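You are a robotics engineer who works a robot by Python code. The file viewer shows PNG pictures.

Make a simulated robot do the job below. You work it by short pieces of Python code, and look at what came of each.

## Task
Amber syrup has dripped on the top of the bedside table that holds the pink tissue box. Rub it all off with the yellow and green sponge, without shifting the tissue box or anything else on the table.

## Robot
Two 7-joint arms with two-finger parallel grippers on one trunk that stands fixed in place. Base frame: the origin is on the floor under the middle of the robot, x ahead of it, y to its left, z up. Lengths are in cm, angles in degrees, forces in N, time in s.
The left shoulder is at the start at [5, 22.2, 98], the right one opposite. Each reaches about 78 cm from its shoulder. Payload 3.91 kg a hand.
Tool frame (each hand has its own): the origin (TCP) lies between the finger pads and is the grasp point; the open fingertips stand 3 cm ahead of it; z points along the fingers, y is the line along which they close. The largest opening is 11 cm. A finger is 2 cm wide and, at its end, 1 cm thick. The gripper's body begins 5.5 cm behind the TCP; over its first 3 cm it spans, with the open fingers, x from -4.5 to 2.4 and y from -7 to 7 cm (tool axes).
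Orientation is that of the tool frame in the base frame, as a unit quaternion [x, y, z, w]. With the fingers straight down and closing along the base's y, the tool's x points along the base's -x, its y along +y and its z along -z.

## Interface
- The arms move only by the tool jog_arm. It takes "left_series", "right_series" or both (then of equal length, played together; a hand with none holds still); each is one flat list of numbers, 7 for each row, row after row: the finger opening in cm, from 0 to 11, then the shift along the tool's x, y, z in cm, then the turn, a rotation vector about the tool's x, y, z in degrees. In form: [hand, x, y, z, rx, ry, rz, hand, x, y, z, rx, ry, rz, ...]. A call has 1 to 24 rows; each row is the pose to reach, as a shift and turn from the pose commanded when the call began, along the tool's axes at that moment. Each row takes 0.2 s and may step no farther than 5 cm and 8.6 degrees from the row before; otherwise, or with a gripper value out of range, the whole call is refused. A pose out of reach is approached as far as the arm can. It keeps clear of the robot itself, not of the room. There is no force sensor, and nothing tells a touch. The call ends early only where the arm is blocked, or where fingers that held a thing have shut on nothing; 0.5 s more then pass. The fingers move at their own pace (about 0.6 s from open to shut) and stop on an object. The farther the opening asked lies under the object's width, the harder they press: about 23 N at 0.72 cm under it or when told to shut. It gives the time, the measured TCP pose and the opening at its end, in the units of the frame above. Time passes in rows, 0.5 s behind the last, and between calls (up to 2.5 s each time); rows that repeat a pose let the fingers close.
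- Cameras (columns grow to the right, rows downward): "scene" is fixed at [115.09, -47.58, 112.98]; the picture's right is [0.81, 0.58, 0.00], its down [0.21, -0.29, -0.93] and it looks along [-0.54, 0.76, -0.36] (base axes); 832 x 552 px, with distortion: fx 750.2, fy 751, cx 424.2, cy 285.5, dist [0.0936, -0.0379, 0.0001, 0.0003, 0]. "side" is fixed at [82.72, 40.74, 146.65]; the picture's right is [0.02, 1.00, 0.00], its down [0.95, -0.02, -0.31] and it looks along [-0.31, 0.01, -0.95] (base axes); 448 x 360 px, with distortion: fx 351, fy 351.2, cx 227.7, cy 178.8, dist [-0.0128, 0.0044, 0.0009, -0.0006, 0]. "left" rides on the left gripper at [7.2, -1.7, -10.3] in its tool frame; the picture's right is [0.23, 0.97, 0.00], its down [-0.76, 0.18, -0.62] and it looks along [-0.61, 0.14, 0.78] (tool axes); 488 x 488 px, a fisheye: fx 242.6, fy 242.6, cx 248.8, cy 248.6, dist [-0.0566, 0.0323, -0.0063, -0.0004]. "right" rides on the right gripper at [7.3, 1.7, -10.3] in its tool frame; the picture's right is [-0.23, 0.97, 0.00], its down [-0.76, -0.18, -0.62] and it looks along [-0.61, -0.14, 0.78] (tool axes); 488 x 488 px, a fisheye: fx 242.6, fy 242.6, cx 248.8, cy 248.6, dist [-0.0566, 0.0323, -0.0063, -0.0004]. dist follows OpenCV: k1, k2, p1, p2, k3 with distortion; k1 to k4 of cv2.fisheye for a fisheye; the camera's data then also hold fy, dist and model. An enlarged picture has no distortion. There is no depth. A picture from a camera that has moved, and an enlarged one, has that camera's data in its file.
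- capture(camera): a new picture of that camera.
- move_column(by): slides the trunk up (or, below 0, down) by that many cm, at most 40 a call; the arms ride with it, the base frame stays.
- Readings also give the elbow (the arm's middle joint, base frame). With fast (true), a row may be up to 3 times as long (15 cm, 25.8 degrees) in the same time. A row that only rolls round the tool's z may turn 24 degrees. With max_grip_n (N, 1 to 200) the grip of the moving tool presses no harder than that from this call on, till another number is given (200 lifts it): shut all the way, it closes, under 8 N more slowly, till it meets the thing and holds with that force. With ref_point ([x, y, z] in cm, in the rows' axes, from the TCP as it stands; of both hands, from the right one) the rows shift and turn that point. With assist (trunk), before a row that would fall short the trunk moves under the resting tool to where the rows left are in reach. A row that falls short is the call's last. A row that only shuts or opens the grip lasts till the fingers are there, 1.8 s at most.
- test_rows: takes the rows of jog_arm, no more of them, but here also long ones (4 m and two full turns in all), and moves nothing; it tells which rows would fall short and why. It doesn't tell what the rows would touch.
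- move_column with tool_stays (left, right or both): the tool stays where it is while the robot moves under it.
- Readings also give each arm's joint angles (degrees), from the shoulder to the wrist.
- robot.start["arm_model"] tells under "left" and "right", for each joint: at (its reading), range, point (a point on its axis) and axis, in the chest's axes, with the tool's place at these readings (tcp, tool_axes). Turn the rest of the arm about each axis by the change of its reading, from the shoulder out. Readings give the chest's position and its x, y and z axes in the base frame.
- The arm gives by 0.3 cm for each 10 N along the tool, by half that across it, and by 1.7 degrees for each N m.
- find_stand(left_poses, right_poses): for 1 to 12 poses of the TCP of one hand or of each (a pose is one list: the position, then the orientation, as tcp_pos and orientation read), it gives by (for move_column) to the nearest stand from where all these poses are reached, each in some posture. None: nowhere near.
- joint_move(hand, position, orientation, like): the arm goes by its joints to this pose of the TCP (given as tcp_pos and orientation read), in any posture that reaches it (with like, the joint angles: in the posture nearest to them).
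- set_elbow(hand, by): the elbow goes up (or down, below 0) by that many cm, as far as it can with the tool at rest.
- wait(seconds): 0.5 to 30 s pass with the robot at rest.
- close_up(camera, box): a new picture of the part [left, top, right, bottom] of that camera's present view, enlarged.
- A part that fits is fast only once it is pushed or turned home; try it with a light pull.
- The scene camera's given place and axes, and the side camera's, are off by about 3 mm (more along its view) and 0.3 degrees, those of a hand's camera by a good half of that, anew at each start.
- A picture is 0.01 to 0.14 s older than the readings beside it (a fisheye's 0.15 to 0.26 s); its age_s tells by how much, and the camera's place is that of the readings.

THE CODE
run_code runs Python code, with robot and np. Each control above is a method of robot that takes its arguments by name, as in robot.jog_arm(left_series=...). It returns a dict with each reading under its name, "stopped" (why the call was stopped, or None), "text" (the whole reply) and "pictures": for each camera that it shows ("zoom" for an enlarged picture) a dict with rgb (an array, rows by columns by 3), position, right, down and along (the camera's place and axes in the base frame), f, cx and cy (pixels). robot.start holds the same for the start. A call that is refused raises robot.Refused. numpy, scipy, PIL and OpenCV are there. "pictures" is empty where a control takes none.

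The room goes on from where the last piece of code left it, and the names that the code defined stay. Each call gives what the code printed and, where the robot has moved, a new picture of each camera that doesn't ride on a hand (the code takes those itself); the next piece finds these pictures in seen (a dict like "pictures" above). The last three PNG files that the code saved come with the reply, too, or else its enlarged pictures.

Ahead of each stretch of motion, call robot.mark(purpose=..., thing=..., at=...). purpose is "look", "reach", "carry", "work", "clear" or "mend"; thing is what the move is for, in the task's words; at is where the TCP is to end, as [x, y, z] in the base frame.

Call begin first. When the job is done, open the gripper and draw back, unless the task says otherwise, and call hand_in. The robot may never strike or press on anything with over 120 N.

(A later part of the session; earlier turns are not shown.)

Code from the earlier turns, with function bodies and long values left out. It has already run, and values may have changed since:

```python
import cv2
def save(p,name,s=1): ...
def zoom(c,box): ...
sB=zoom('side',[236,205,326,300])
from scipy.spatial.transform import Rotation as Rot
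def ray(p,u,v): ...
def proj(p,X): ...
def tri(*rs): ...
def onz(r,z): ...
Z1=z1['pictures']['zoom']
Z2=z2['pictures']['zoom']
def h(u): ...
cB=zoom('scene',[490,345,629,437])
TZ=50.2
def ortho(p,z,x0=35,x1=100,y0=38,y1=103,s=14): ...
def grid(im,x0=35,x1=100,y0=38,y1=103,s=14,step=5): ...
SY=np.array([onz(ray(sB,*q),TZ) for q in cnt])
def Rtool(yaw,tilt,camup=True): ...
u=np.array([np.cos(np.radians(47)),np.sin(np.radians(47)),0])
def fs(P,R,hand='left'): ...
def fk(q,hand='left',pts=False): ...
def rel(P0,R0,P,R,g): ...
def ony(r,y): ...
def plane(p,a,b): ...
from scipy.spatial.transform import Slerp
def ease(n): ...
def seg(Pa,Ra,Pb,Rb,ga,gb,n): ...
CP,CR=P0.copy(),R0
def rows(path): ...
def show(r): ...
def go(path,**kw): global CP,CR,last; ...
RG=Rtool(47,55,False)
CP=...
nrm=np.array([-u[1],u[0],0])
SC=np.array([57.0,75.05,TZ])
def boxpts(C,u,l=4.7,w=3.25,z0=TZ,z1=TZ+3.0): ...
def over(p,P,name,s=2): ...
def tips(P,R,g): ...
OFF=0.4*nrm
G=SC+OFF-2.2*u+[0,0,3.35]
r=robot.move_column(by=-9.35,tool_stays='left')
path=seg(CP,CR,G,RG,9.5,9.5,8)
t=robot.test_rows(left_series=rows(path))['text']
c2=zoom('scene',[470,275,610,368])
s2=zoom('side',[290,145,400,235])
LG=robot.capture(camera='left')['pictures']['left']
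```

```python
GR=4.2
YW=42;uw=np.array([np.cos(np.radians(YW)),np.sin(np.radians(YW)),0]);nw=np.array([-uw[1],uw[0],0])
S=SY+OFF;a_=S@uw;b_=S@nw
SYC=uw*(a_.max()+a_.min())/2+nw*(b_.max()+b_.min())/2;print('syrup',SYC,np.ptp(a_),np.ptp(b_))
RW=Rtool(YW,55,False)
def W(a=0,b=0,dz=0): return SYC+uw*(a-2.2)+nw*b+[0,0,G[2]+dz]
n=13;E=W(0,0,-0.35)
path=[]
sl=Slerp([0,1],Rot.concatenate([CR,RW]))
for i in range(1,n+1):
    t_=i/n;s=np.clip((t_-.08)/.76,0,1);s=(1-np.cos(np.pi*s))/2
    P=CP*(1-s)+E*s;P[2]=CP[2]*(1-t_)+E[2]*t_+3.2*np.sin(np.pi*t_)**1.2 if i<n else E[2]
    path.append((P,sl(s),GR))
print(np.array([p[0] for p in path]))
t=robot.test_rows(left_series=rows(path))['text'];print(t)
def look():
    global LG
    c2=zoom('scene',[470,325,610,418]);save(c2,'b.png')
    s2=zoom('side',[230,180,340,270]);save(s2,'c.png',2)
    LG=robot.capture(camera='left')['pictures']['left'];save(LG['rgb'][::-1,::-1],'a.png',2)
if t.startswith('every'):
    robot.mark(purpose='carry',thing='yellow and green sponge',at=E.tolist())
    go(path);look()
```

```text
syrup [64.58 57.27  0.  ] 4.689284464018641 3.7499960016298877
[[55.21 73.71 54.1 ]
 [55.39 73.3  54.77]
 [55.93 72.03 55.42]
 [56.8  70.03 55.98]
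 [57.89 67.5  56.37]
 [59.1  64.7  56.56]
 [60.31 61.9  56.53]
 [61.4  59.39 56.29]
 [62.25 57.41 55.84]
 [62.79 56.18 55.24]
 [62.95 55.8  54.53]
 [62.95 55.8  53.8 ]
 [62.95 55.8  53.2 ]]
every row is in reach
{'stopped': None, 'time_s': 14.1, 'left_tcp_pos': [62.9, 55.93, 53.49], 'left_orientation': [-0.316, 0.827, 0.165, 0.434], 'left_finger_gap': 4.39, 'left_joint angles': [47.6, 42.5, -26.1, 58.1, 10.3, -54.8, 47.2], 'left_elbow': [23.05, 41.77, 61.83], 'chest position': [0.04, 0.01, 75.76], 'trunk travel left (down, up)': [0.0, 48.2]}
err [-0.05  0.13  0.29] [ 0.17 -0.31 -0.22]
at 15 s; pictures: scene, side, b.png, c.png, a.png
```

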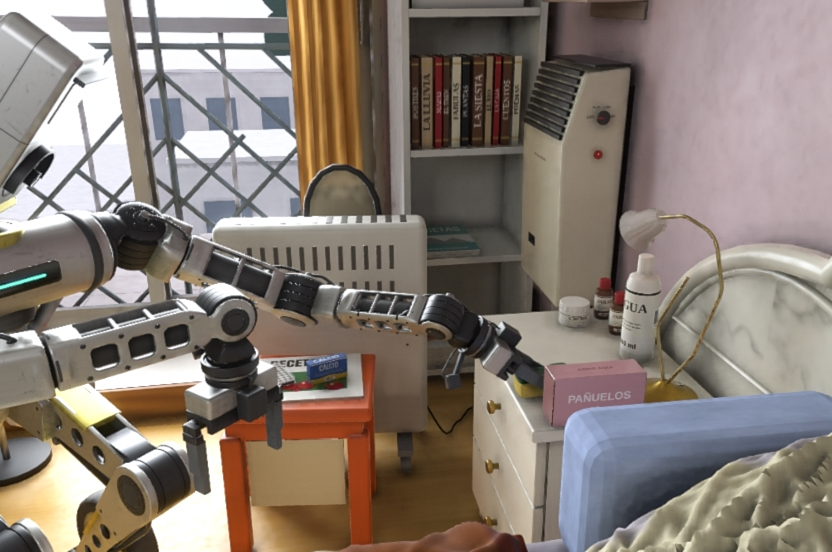

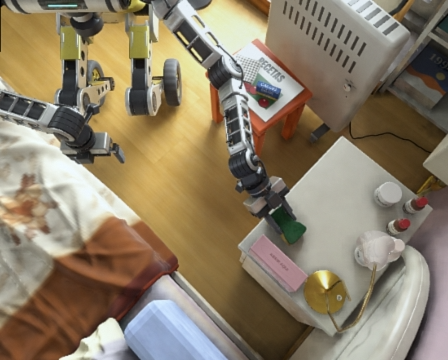

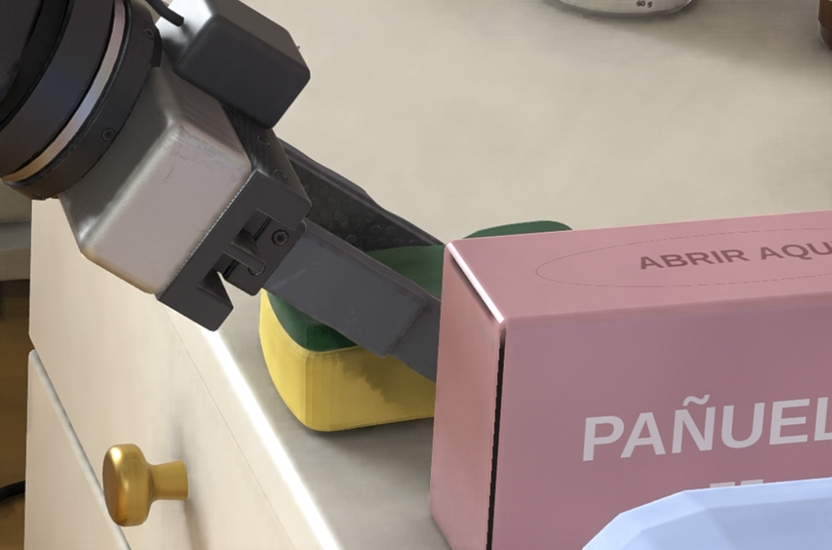

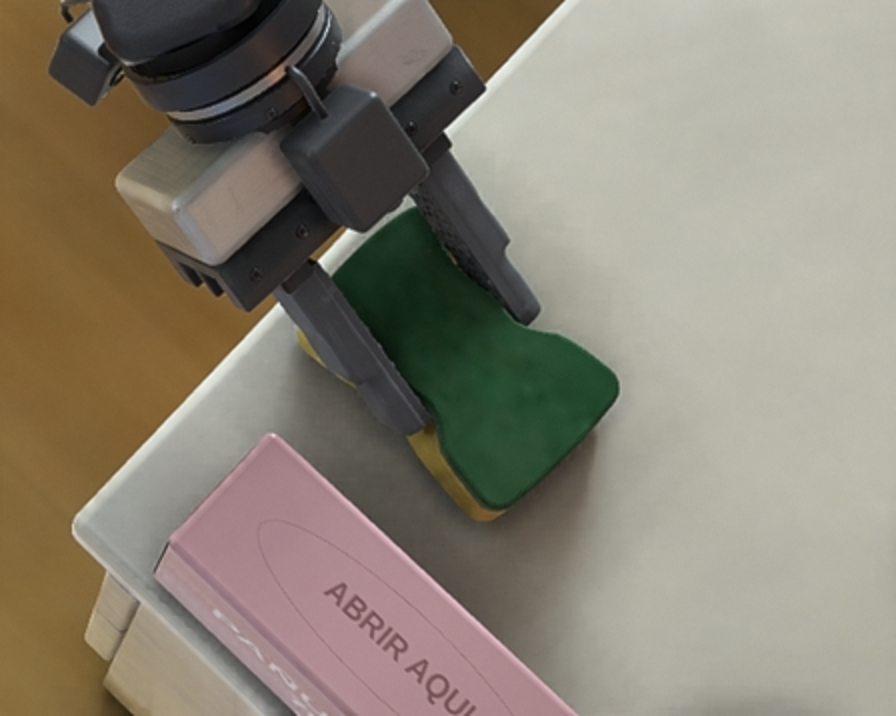

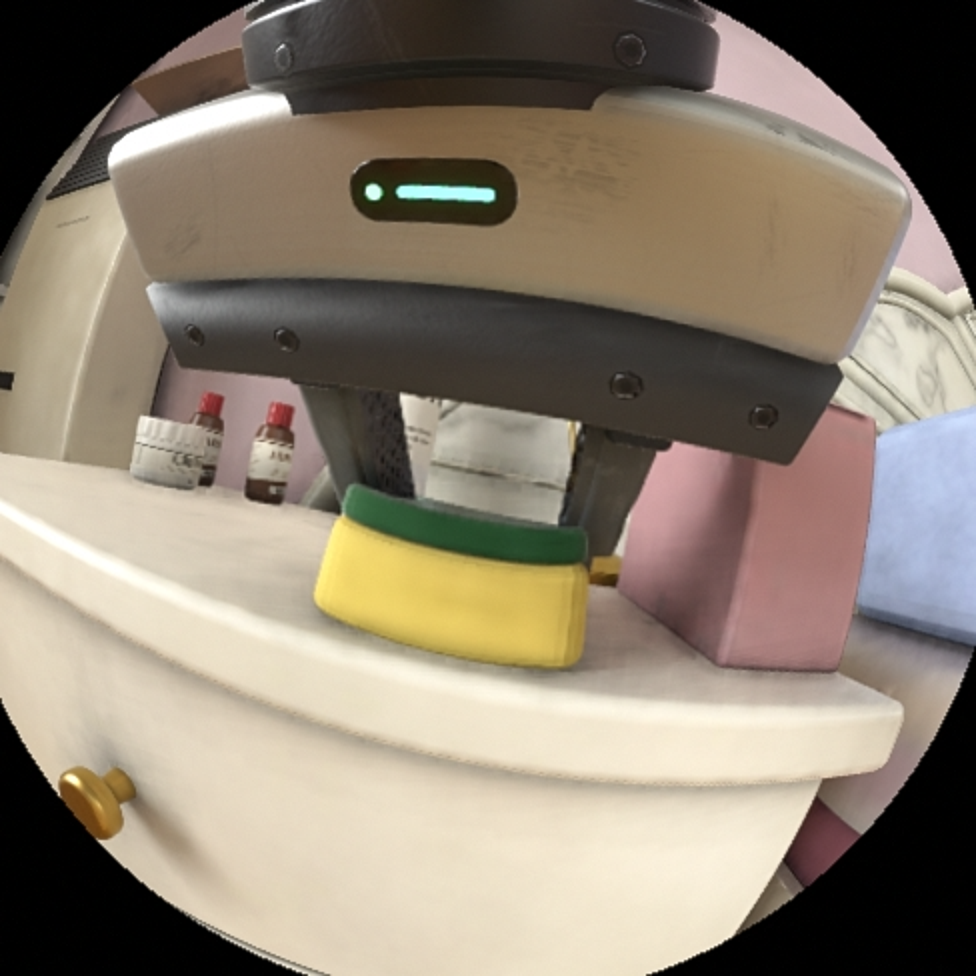

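```python
path=[(W(2.6*np.sin(2*np.pi*i/8),0.3*np.sin(np.pi*i/24)*np.cos(2*np.pi*i/8),-0.45),RW,GR) for i in range(1,25)]
t=robot.test_rows(left_series=rows(path))['text'];print(t)
if t.startswith('every'):
    robot.mark(purpose='work',thing='amber syrup on the bedside table',at=path[-1][0].tolist())
    go(path);look()
```

```text
every row is in reach
{'stopped': None, 'time_s': 20.2, 'left_tcp_pos': [62.75, 55.66, 53.26], 'left_orientation': [-0.316, 0.828, 0.164, 0.433], 'left_finger_gap': 4.39, 'left_joint angles': [47.0, 42.3, -25.8, 58.6, 10.0, -55.0, 47.5], 'left_elbow': [22.84, 41.82, 61.8], 'chest position': [-0.13, 0.02, 75.9], 'trunk travel left (down, up)': [0.0, 48.2]}
err [-0.2  -0.14  0.16] [ 0.02 -0.21 -0.28]
at 20 s; pictures: scene, side, b.png, c.png, a.png
```

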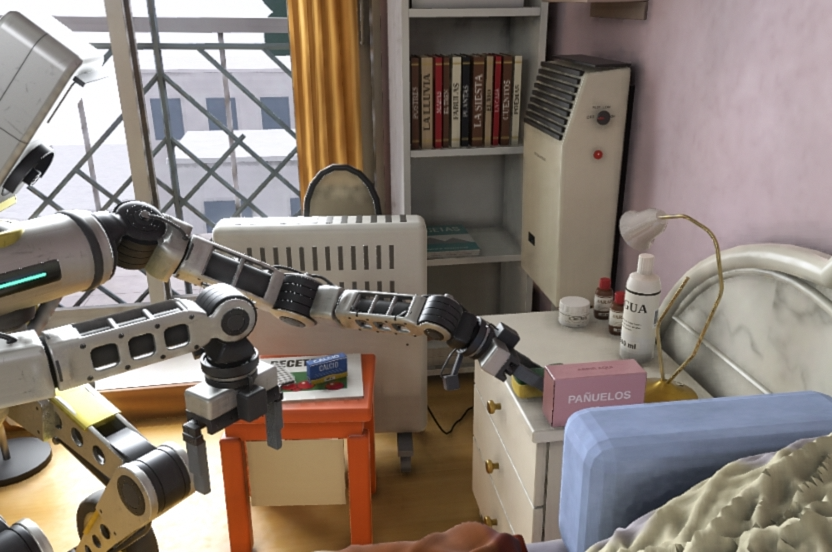

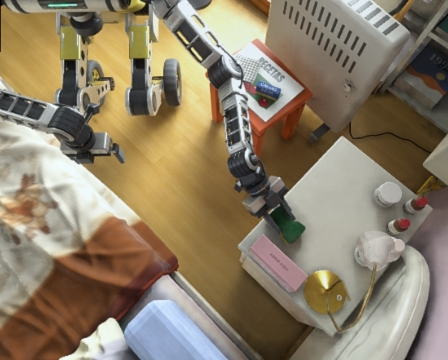

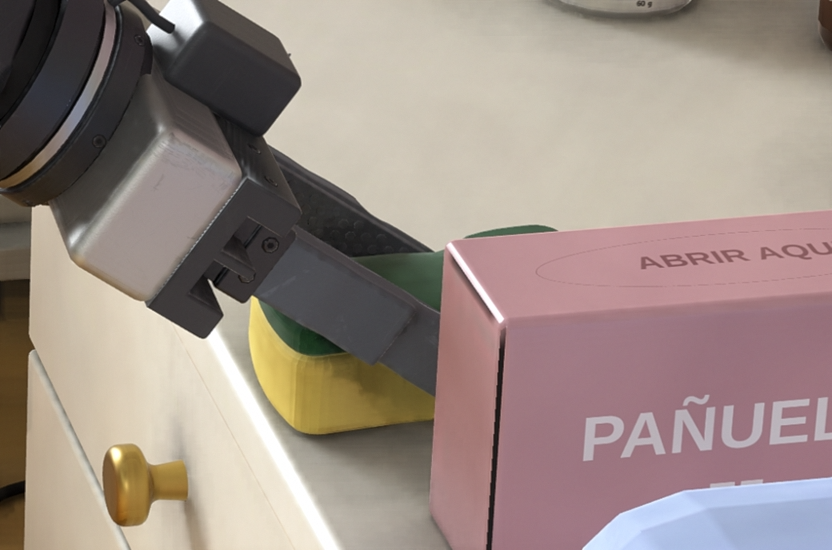

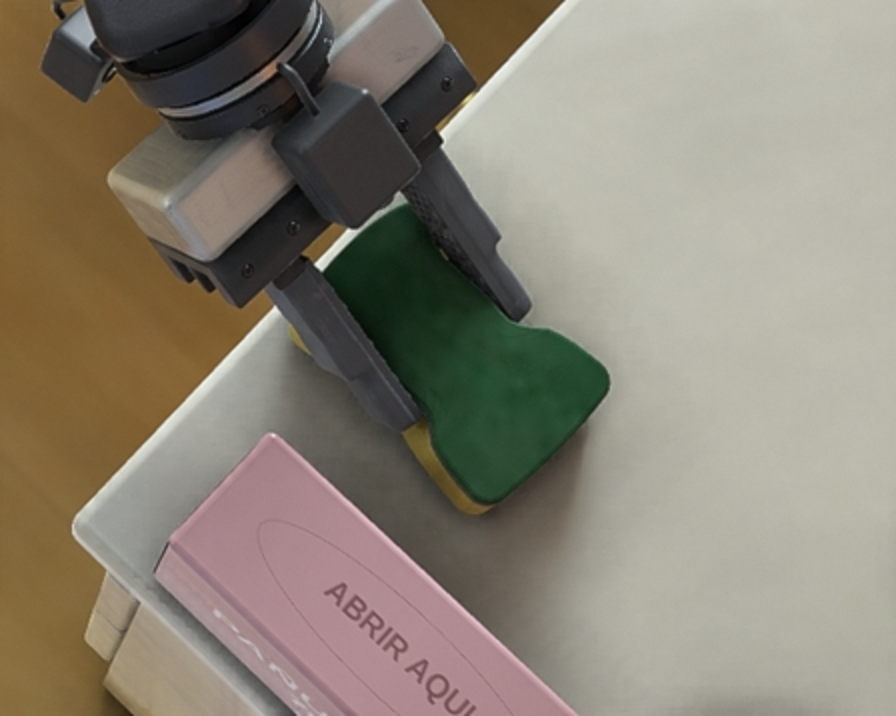

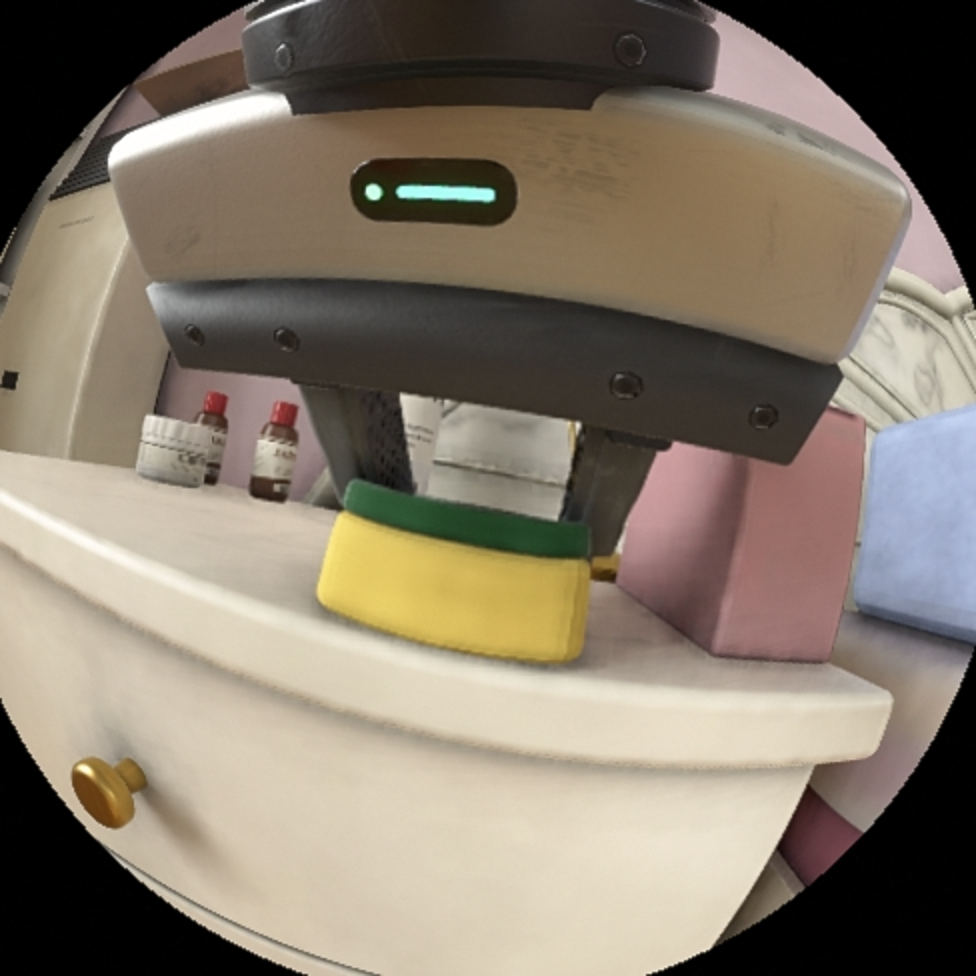

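```python
path=[(W(2.6*np.sin(2*np.pi*i/8),0.3*np.sin(np.pi*i/16)*np.cos(2*np.pi*i/8),-0.5),RW,GR) for i in range(1,17)]
path+=[(W(a,b,dz),RW,GR) for a,b,dz in[(1.3,0,-0.45),(2.0,0.1,0.3),(2.4,1.0,1.4),(2.8,2.8,2.3),(3.1,4.8,2.8),(3.3,6.3,3.0),(3.4,7,3.0)]]
t=robot.test_rows(left_series=rows(path))['text'];print(t)
if t.startswith('every'):
    robot.mark(purpose='work',thing='amber syrup on the bedside table',at=path[-1][0].tolist())
    go(path);look()
```

```text
every row is in reach
{'stopped': None, 'time_s': 25.9, 'left_tcp_pos': [60.76, 63.26, 56.59], 'left_orientation': [-0.317, 0.828, 0.166, 0.432], 'left_finger_gap': 4.33, 'left_joint angles': [50.7, 48.4, -22.9, 52.0, 19.7, -50.7, 35.2], 'left_elbow': [21.97, 43.83, 64.52], 'chest position': [0.05, 0.12, 75.73], 'trunk travel left (down, up)': [0.0, 48.2]}
err [-0.03 -0.01  0.04] [ 0.13 -0.06 -0.07]
at 26 s; pictures: scene, side, b.png, c.png, a.png
```

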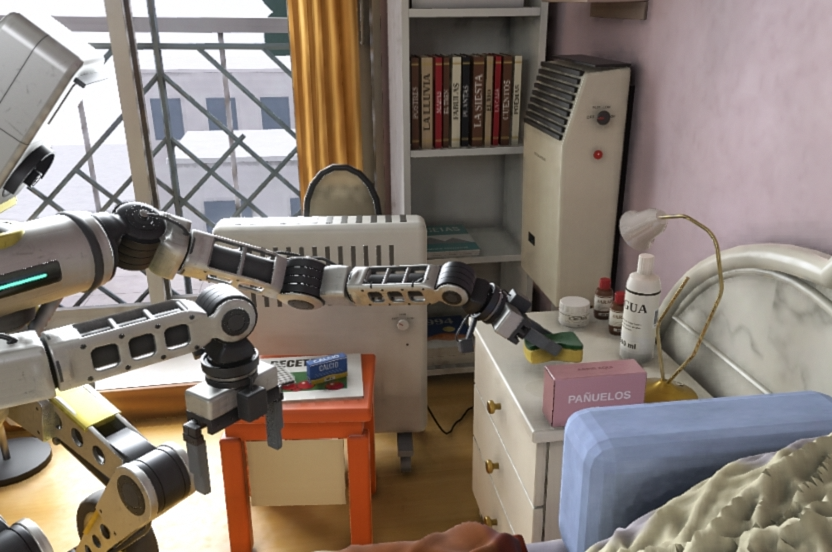

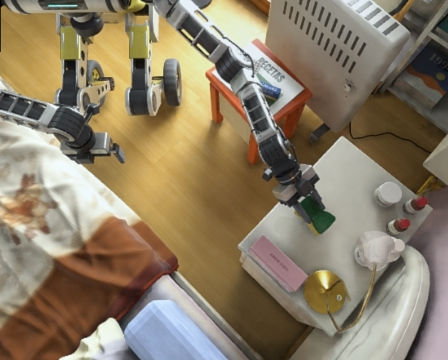

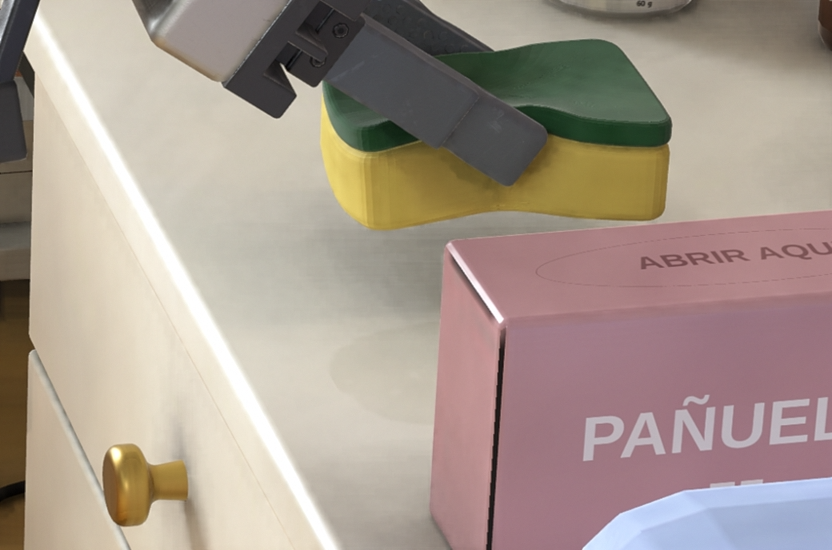

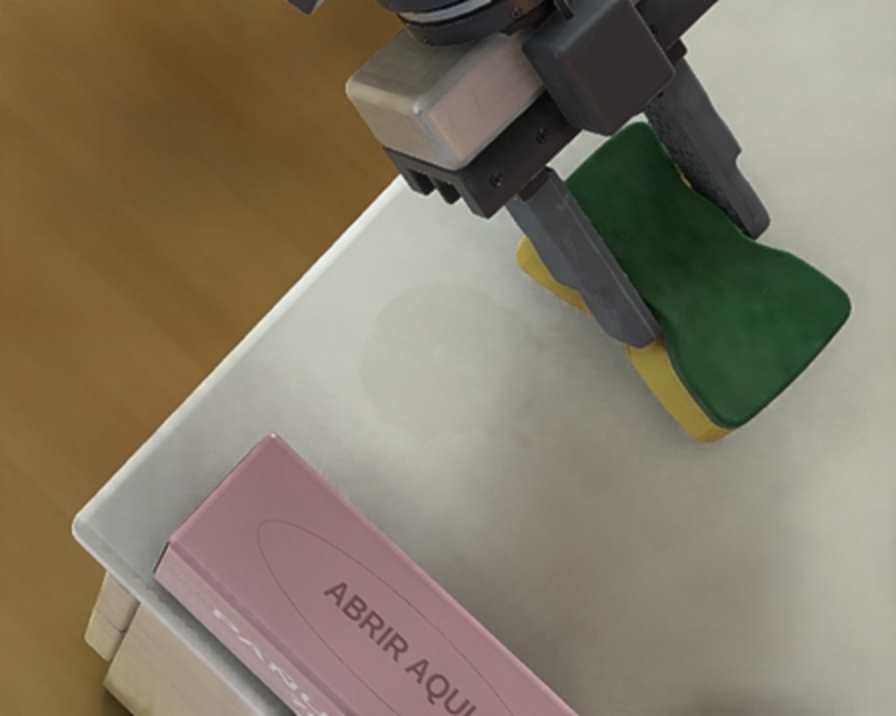

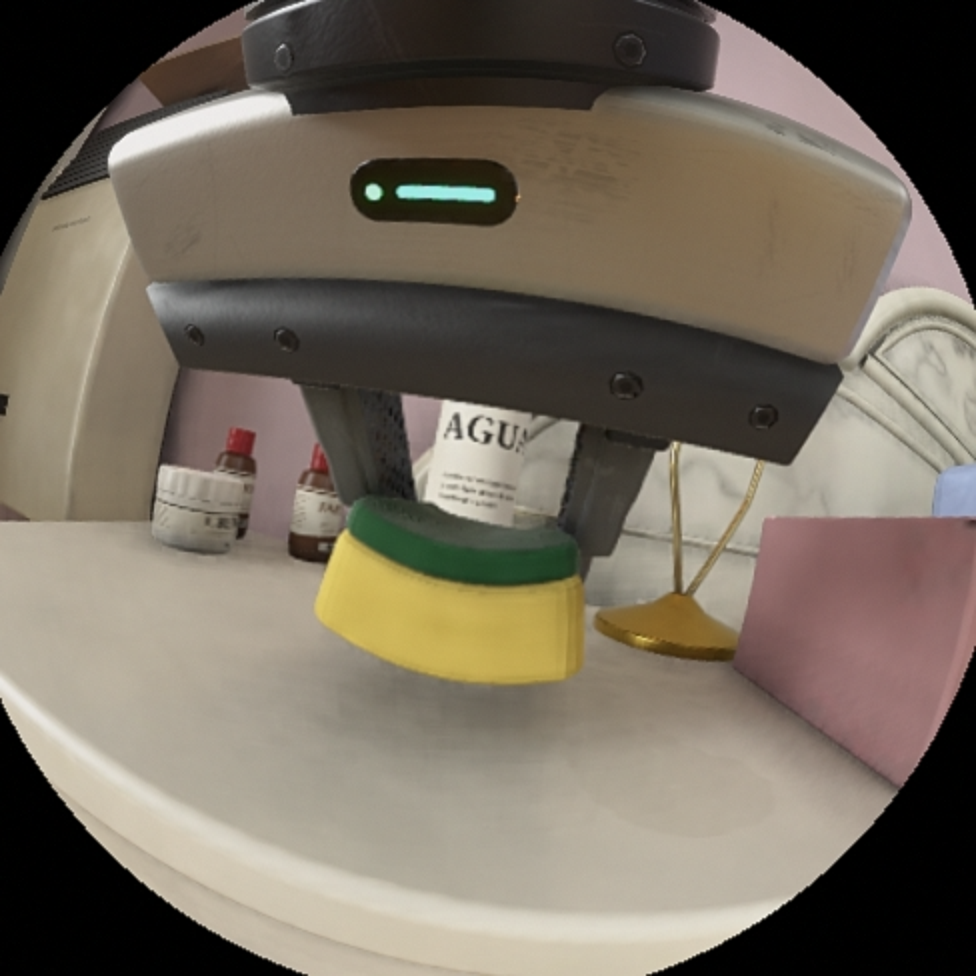

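```python
def film(tag):
    p=zoom('side',[236,205,326,300]);q=zoom('scene',[490,345,629,437])
    kw=dict(x0=56,x1=74,y0=48,y1=68,s=24)
    out=[]
    for cam0,cam in((sB,p),(cB,q)):
        o0=ortho(cam0,TZ,**kw).astype(float);o=ortho(cam,TZ,**kw).astype(float)
        g=cv2.GaussianBlur(o,(0,0),2);med=np.median(g[150:280,150:280].reshape(-1,3),0)
        e=np.clip((g-med)*5+128,0,255).astype(np.uint8)
        y=(g[...,0]+g[...,1])/2/(g[...,2]+1);y=np.clip((y-np.median(y[100:330,100:330]))*2500+128,0,255).astype(np.uint8)
        out.append(np.hstack([grid(e,step=2,**kw),grid(np.dstack([y]*3),step=2,**kw)]))
    save(np.vstack(out),'a.png');save(p,'b.png',2);save(q,'c.png')
    return p,q
F1=film(1)
```

```text
at 26 s; pictures: a.png, b.png, c.png
```

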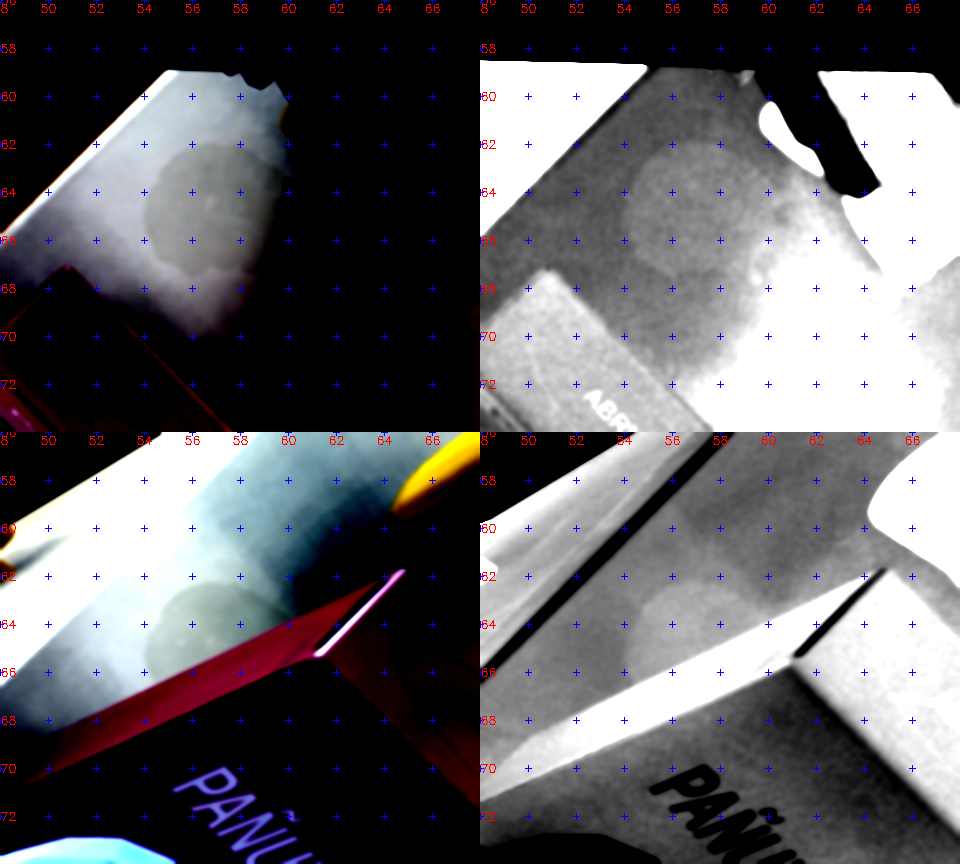

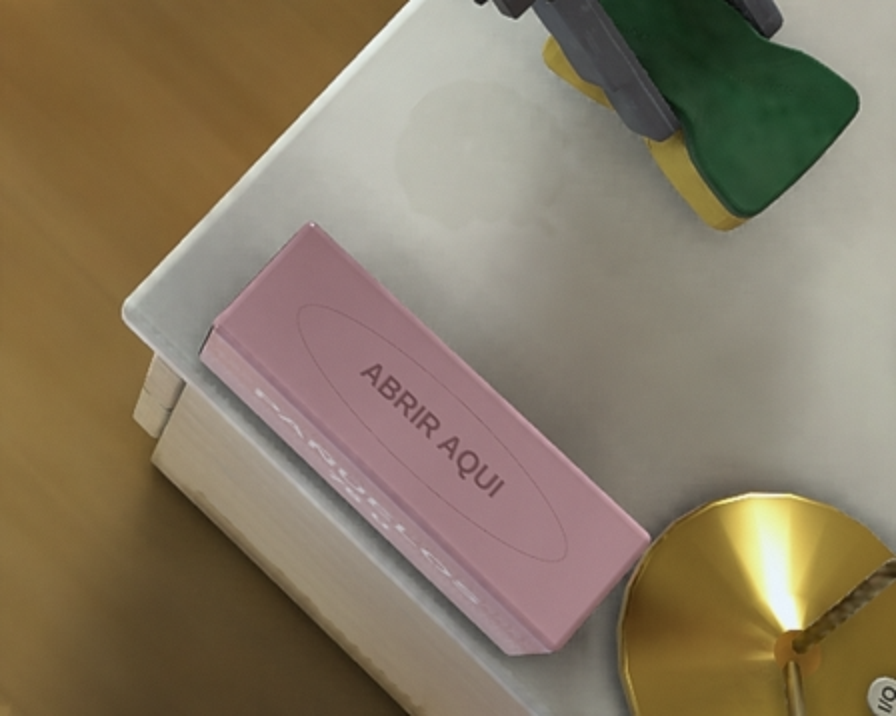

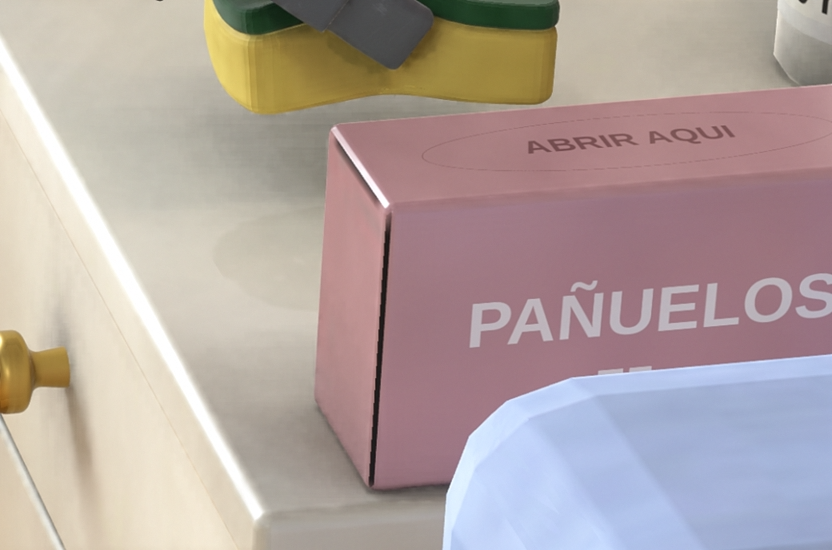

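```python
path=[(W(a,b,dz),RW,GR) for a,b,dz in[(3.0,6.3,2.9),(2.0,4.6,2.6),(0.8,2.6,2.0),(0,1.3,1.1),(-0.2,1.0,0.2),(0,1.0,-0.5)]]
def oval(i):return (W(2.8*np.sin(2*np.pi*i/8),1.0*np.cos(2*np.pi*i/8),-0.58),RW,GR)
path+=[oval(i) for i in range(1,19)]
t=robot.test_rows(left_series=rows(path))['text'];print(t)
if t.startswith('every'):
    robot.mark(purpose='work',thing='amber syrup on the bedside table',at=path[-1][0].tolist())
    r=go(path)
    if not r['stopped']:
        r=go([oval(i) for i in range(19,43)])
    if not r['stopped']:
        path=[(W(a,b,dz),RW,GR) for a,b,dz in[(2.8,0,0.2),(2.8,0.5,1.3),(2.9,2.0,2.2),(3.1,4.2,2.8),(3.3,6.2,3.0),(3.4,7,3.0)]]
        robot.mark(purpose='carry',thing='yellow and green sponge',at=path[-1][0].tolist())
        go(path)
    F2=film(2)
```

```text
every row is in reach
{'stopped': None, 'time_s': 31.2, 'left_tcp_pos': [64.98, 57.5, 53.35], 'left_orientation': [-0.317, 0.827, 0.167, 0.433], 'left_finger_gap': 4.39, 'left_joint angles': [54.7, 38.2, -26.2, 44.1, 9.3, -48.2, 42.2], 'left_elbow': [25.56, 39.81, 63.22], 'chest position': [0.02, -0.06, 75.94], 'trunk travel left (down, up)': [0.0, 48.2]}
err [-0.05 -0.17  0.38] [ 0.28 -0.16 -0.  ]
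{'stopped': None, 'time_s': 36.3, 'left_tcp_pos': [64.95, 57.54, 53.34], 'left_orientation': [-0.318, 0.828, 0.167, 0.432], 'left_finger_gap': 4.39, 'left_joint angles': [54.9, 38.6, -27.4, 44.0, 10.1, -48.2, 42.8], 'left_elbow': [25.47, 40.34, 63.53], 'chest position': [0.02, -0.06, 75.93], 'trunk travel left (down, up)': [0.0, 48.2]}
err [-0.08 -0.13  0.37] [ 0.17 -0.04  0.07]
{'stopped': None, 'time_s': 37.9, 'left_tcp_pos': [60.8, 63.19, 56.52], 'left_orientation': [-0.317, 0.828, 0.165, 0.432], 'left_finger_gap': 4.34, 'left_joint angles': [50.7, 48.2, -22.8, 51.7, 19.5, -50.6, 35.1], 'left_elbow': [22.27, 44.0, 64.26], 'chest position': [0.05, -0.04, 75.93], 'trunk travel left (down, up)': [0.0, 48.2]}
err [ 0.01 -0.08 -0.03] [ 0.03 -0.09 -0.12]
at 38 s; pictures: scene, side, a.png, b.png, c.png
```

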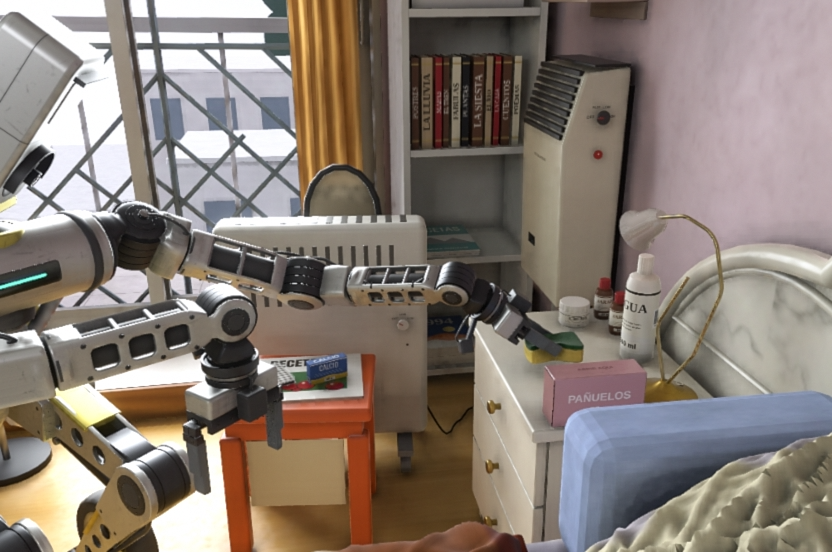

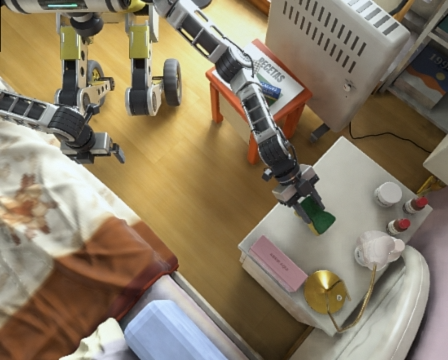

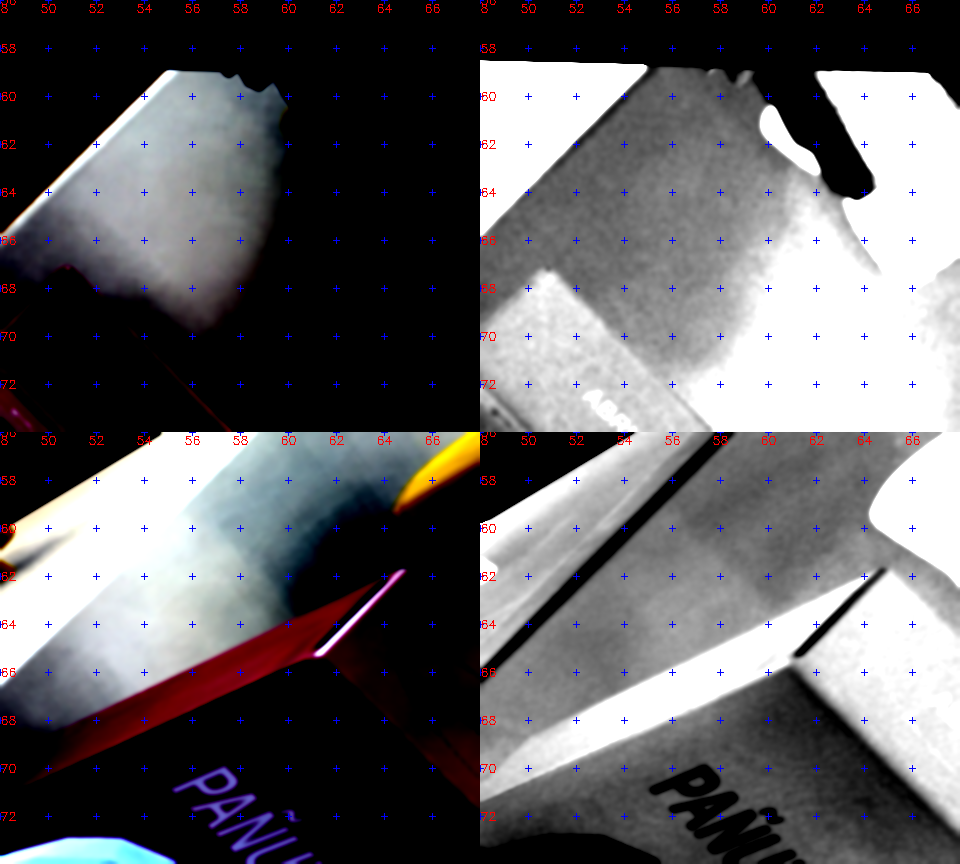

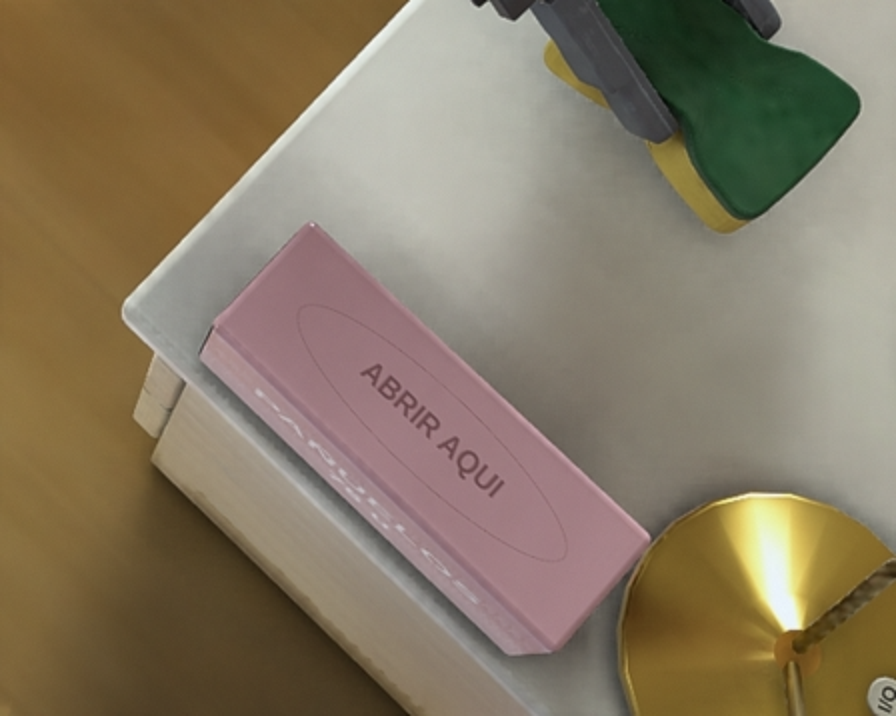

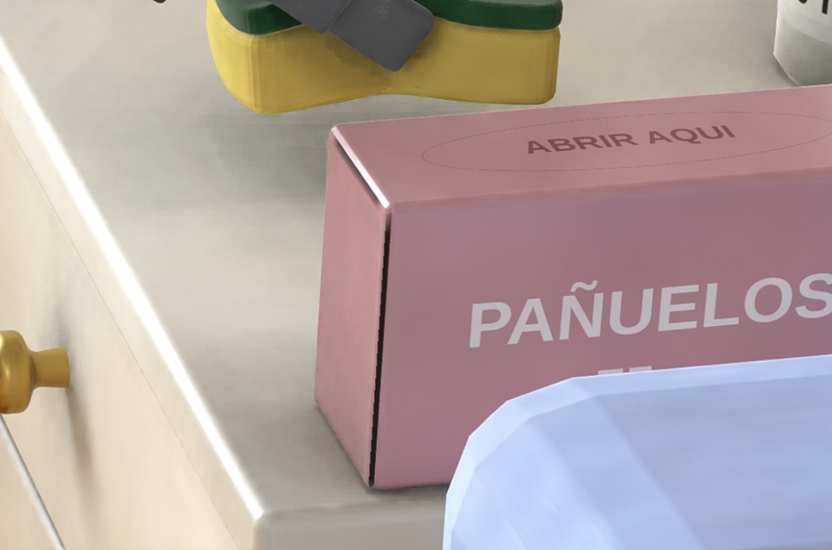

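```python
LH=robot.capture(camera='left')['pictures']['left'];save(LH['rgb'][::-1,::-1],'a.png',2)
n=10;E=G+[0,0,-0.02];sl=Slerp([0,1],Rot.concatenate([CR,RG]));path=[]
for i in range(1,n+1):
    t_=i/n;s=(1-np.cos(np.pi*min(t_/.8,1)))/2;sz=(1-np.cos(np.pi*np.clip((t_-.4)/.6,0,1)))/2
    P=CP*(1-s)+E*s;P[2]=CP[2]*(1-sz)+E[2]*sz;path.append((P,sl(s),GR))
t=robot.test_rows(left_series=rows(path))['text'];print(t)
if t.startswith('every'):
    robot.mark(purpose='carry',thing='yellow and green sponge',at=E.tolist())
    go(path)
    save(zoom('side',[235,180,400,335]),'b.png',2)
    q=proj(robot.capture(camera='right')['pictures']['right'],[65,60,50])[0];print(q)
    save(zoom('scene',[460,260,720,440]),'c.png')
```

```text
every row is in reach
{'stopped': None, 'time_s': 40.0, 'left_tcp_pos': [55.25, 73.76, 53.81], 'left_orientation': [-0.353, 0.813, 0.184, 0.424], 'left_finger_gap': 4.39, 'left_joint angles': [54.1, 51.3, -19.4, 30.6, 27.3, -36.5, 21.2], 'left_elbow': [21.52, 45.01, 65.65], 'chest position': [0.04, -0.06, 75.94], 'trunk travel left (down, up)': [0.0, 48.2]}
err [0.04 0.05 0.28] [ 0.05 -0.06 -0.06]
[525.99 243.18]
at 40 s; pictures: scene, side, a.png, b.png, c.png
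```

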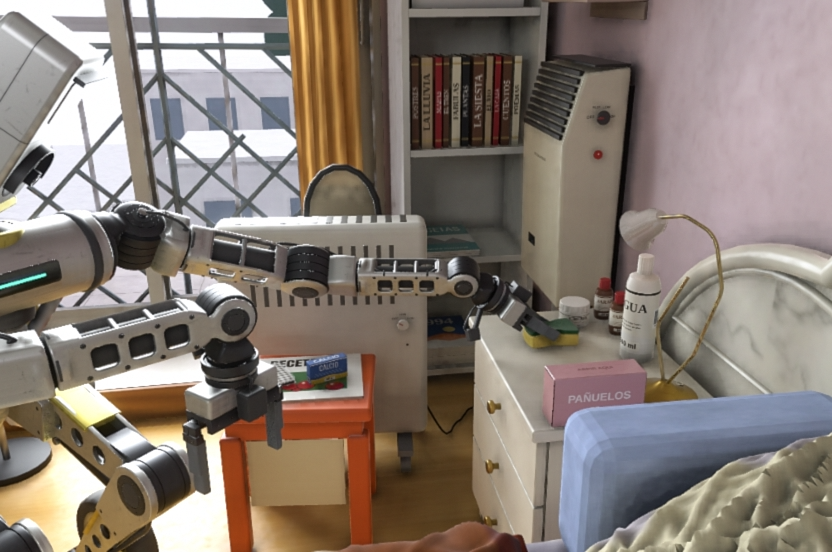

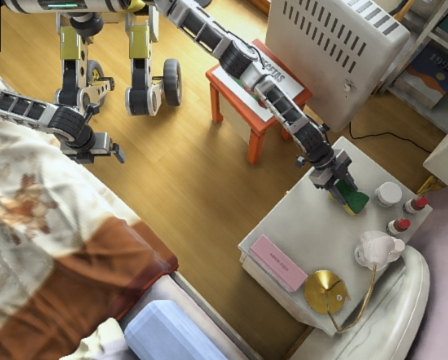

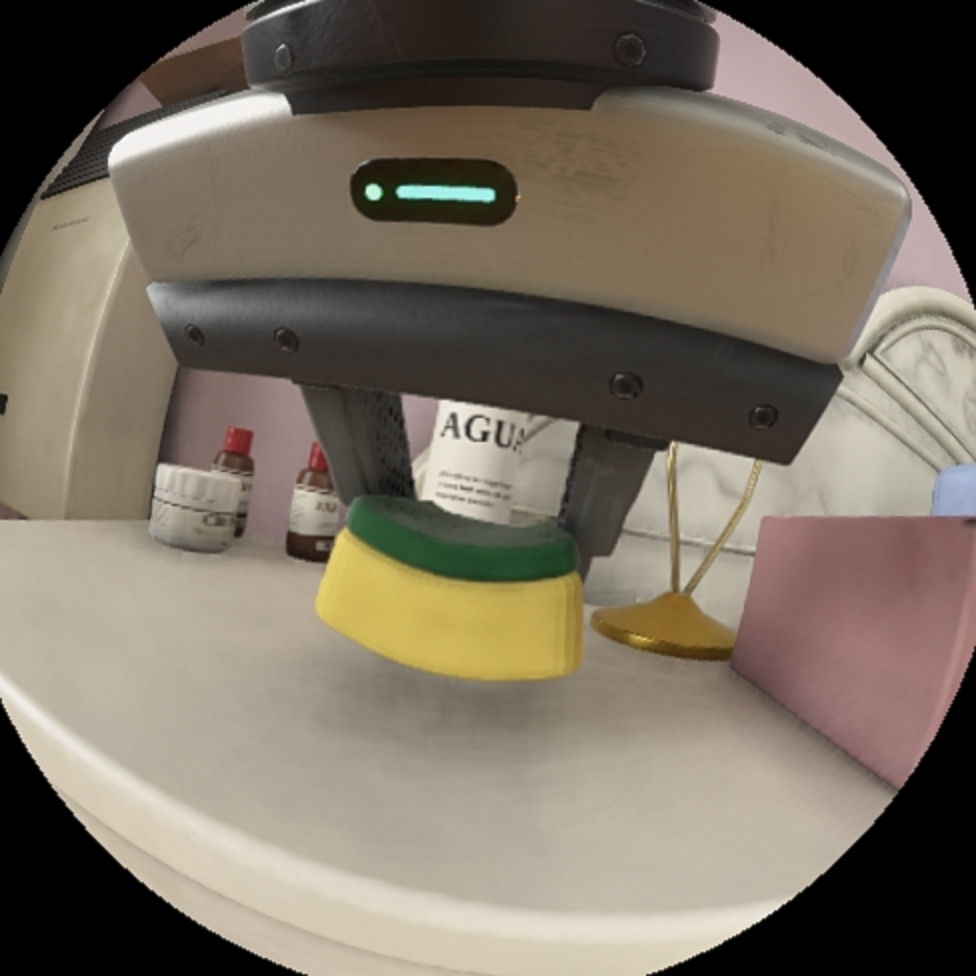

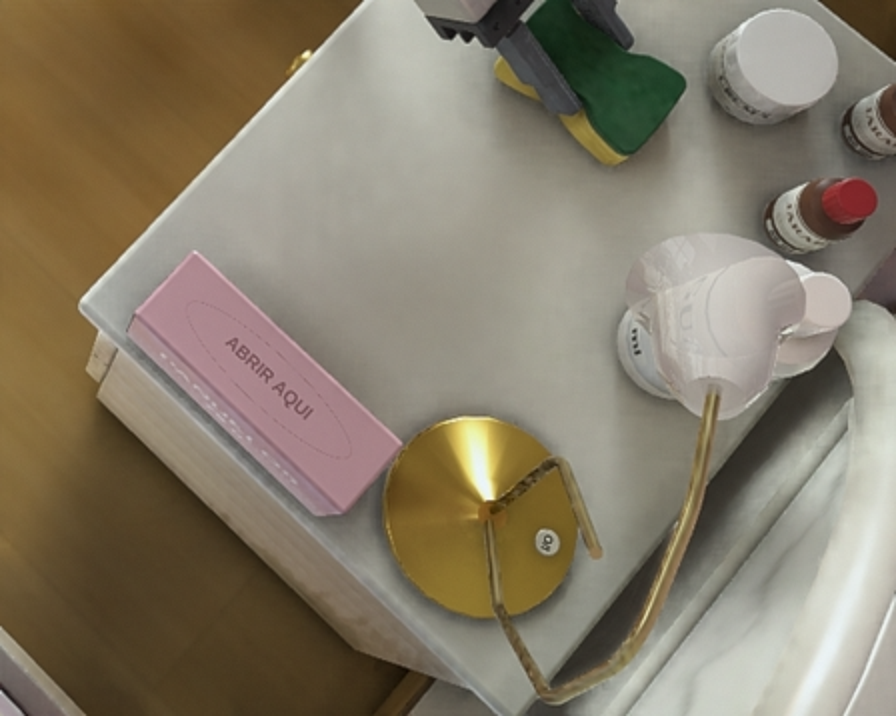

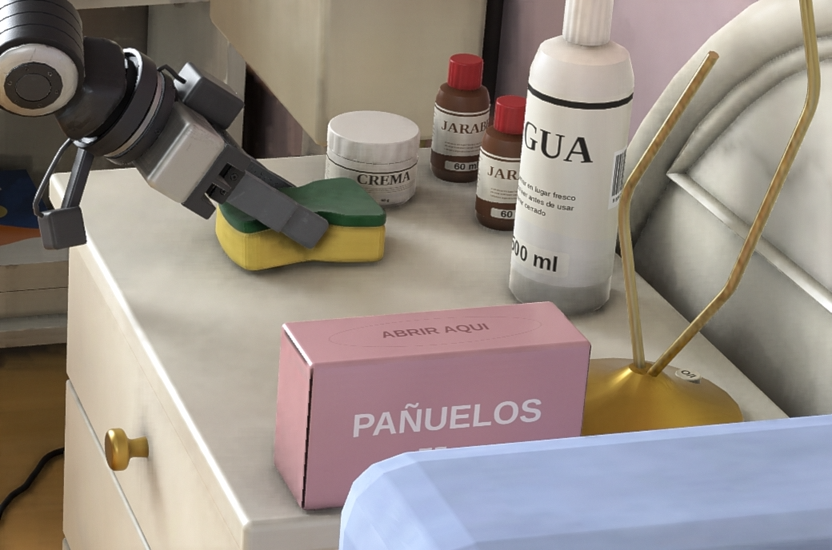

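```python
E=CP-16*RG.apply([0,0,1])+[0,0,3]
path=[(CP,CR,6.5),(CP,CR,8.5),(CP+[0,0,.1],CR,10)]+seg(CP+[0,0,.1],CR,E,CR,10,11,10)
t=robot.test_rows(left_series=rows(path))['text'];print(t)
if t.startswith('every'):
    robot.mark(purpose='clear',thing='yellow and green sponge',at=E.tolist())
    go(path)
    F3=film(3)
    e1=zoom('side',[230,130,440,340]);e2=zoom('scene',[460,230,720,460])
    save(np.hstack([Z1['rgb'],e1['rgb']]),'b.png',1.6);save(np.vstack([Z2['rgb'],e2['rgb']]),'c.png')
```

```text
every row is in reach
{'stopped': None, 'time_s': 43.3, 'left_tcp_pos': [46.28, 64.18, 65.62], 'left_orientation': [-0.353, 0.813, 0.184, 0.425], 'left_finger_gap': 10.8, 'left_joint angles': [-1.7, 84.1, 8.6, 93.0, 40.1, -62.3, 57.8], 'left_elbow': [7.2, 51.88, 73.2], 'chest position': [-0.13, -0.05, 75.94], 'trunk travel left (down, up)': [0.0, 48.2]}
err [ 0.01  0.05 -0.09] [ 0.09 -0.16 -0.09]
at 43 s; pictures: scene, side, a.png, b.png, c.png
```

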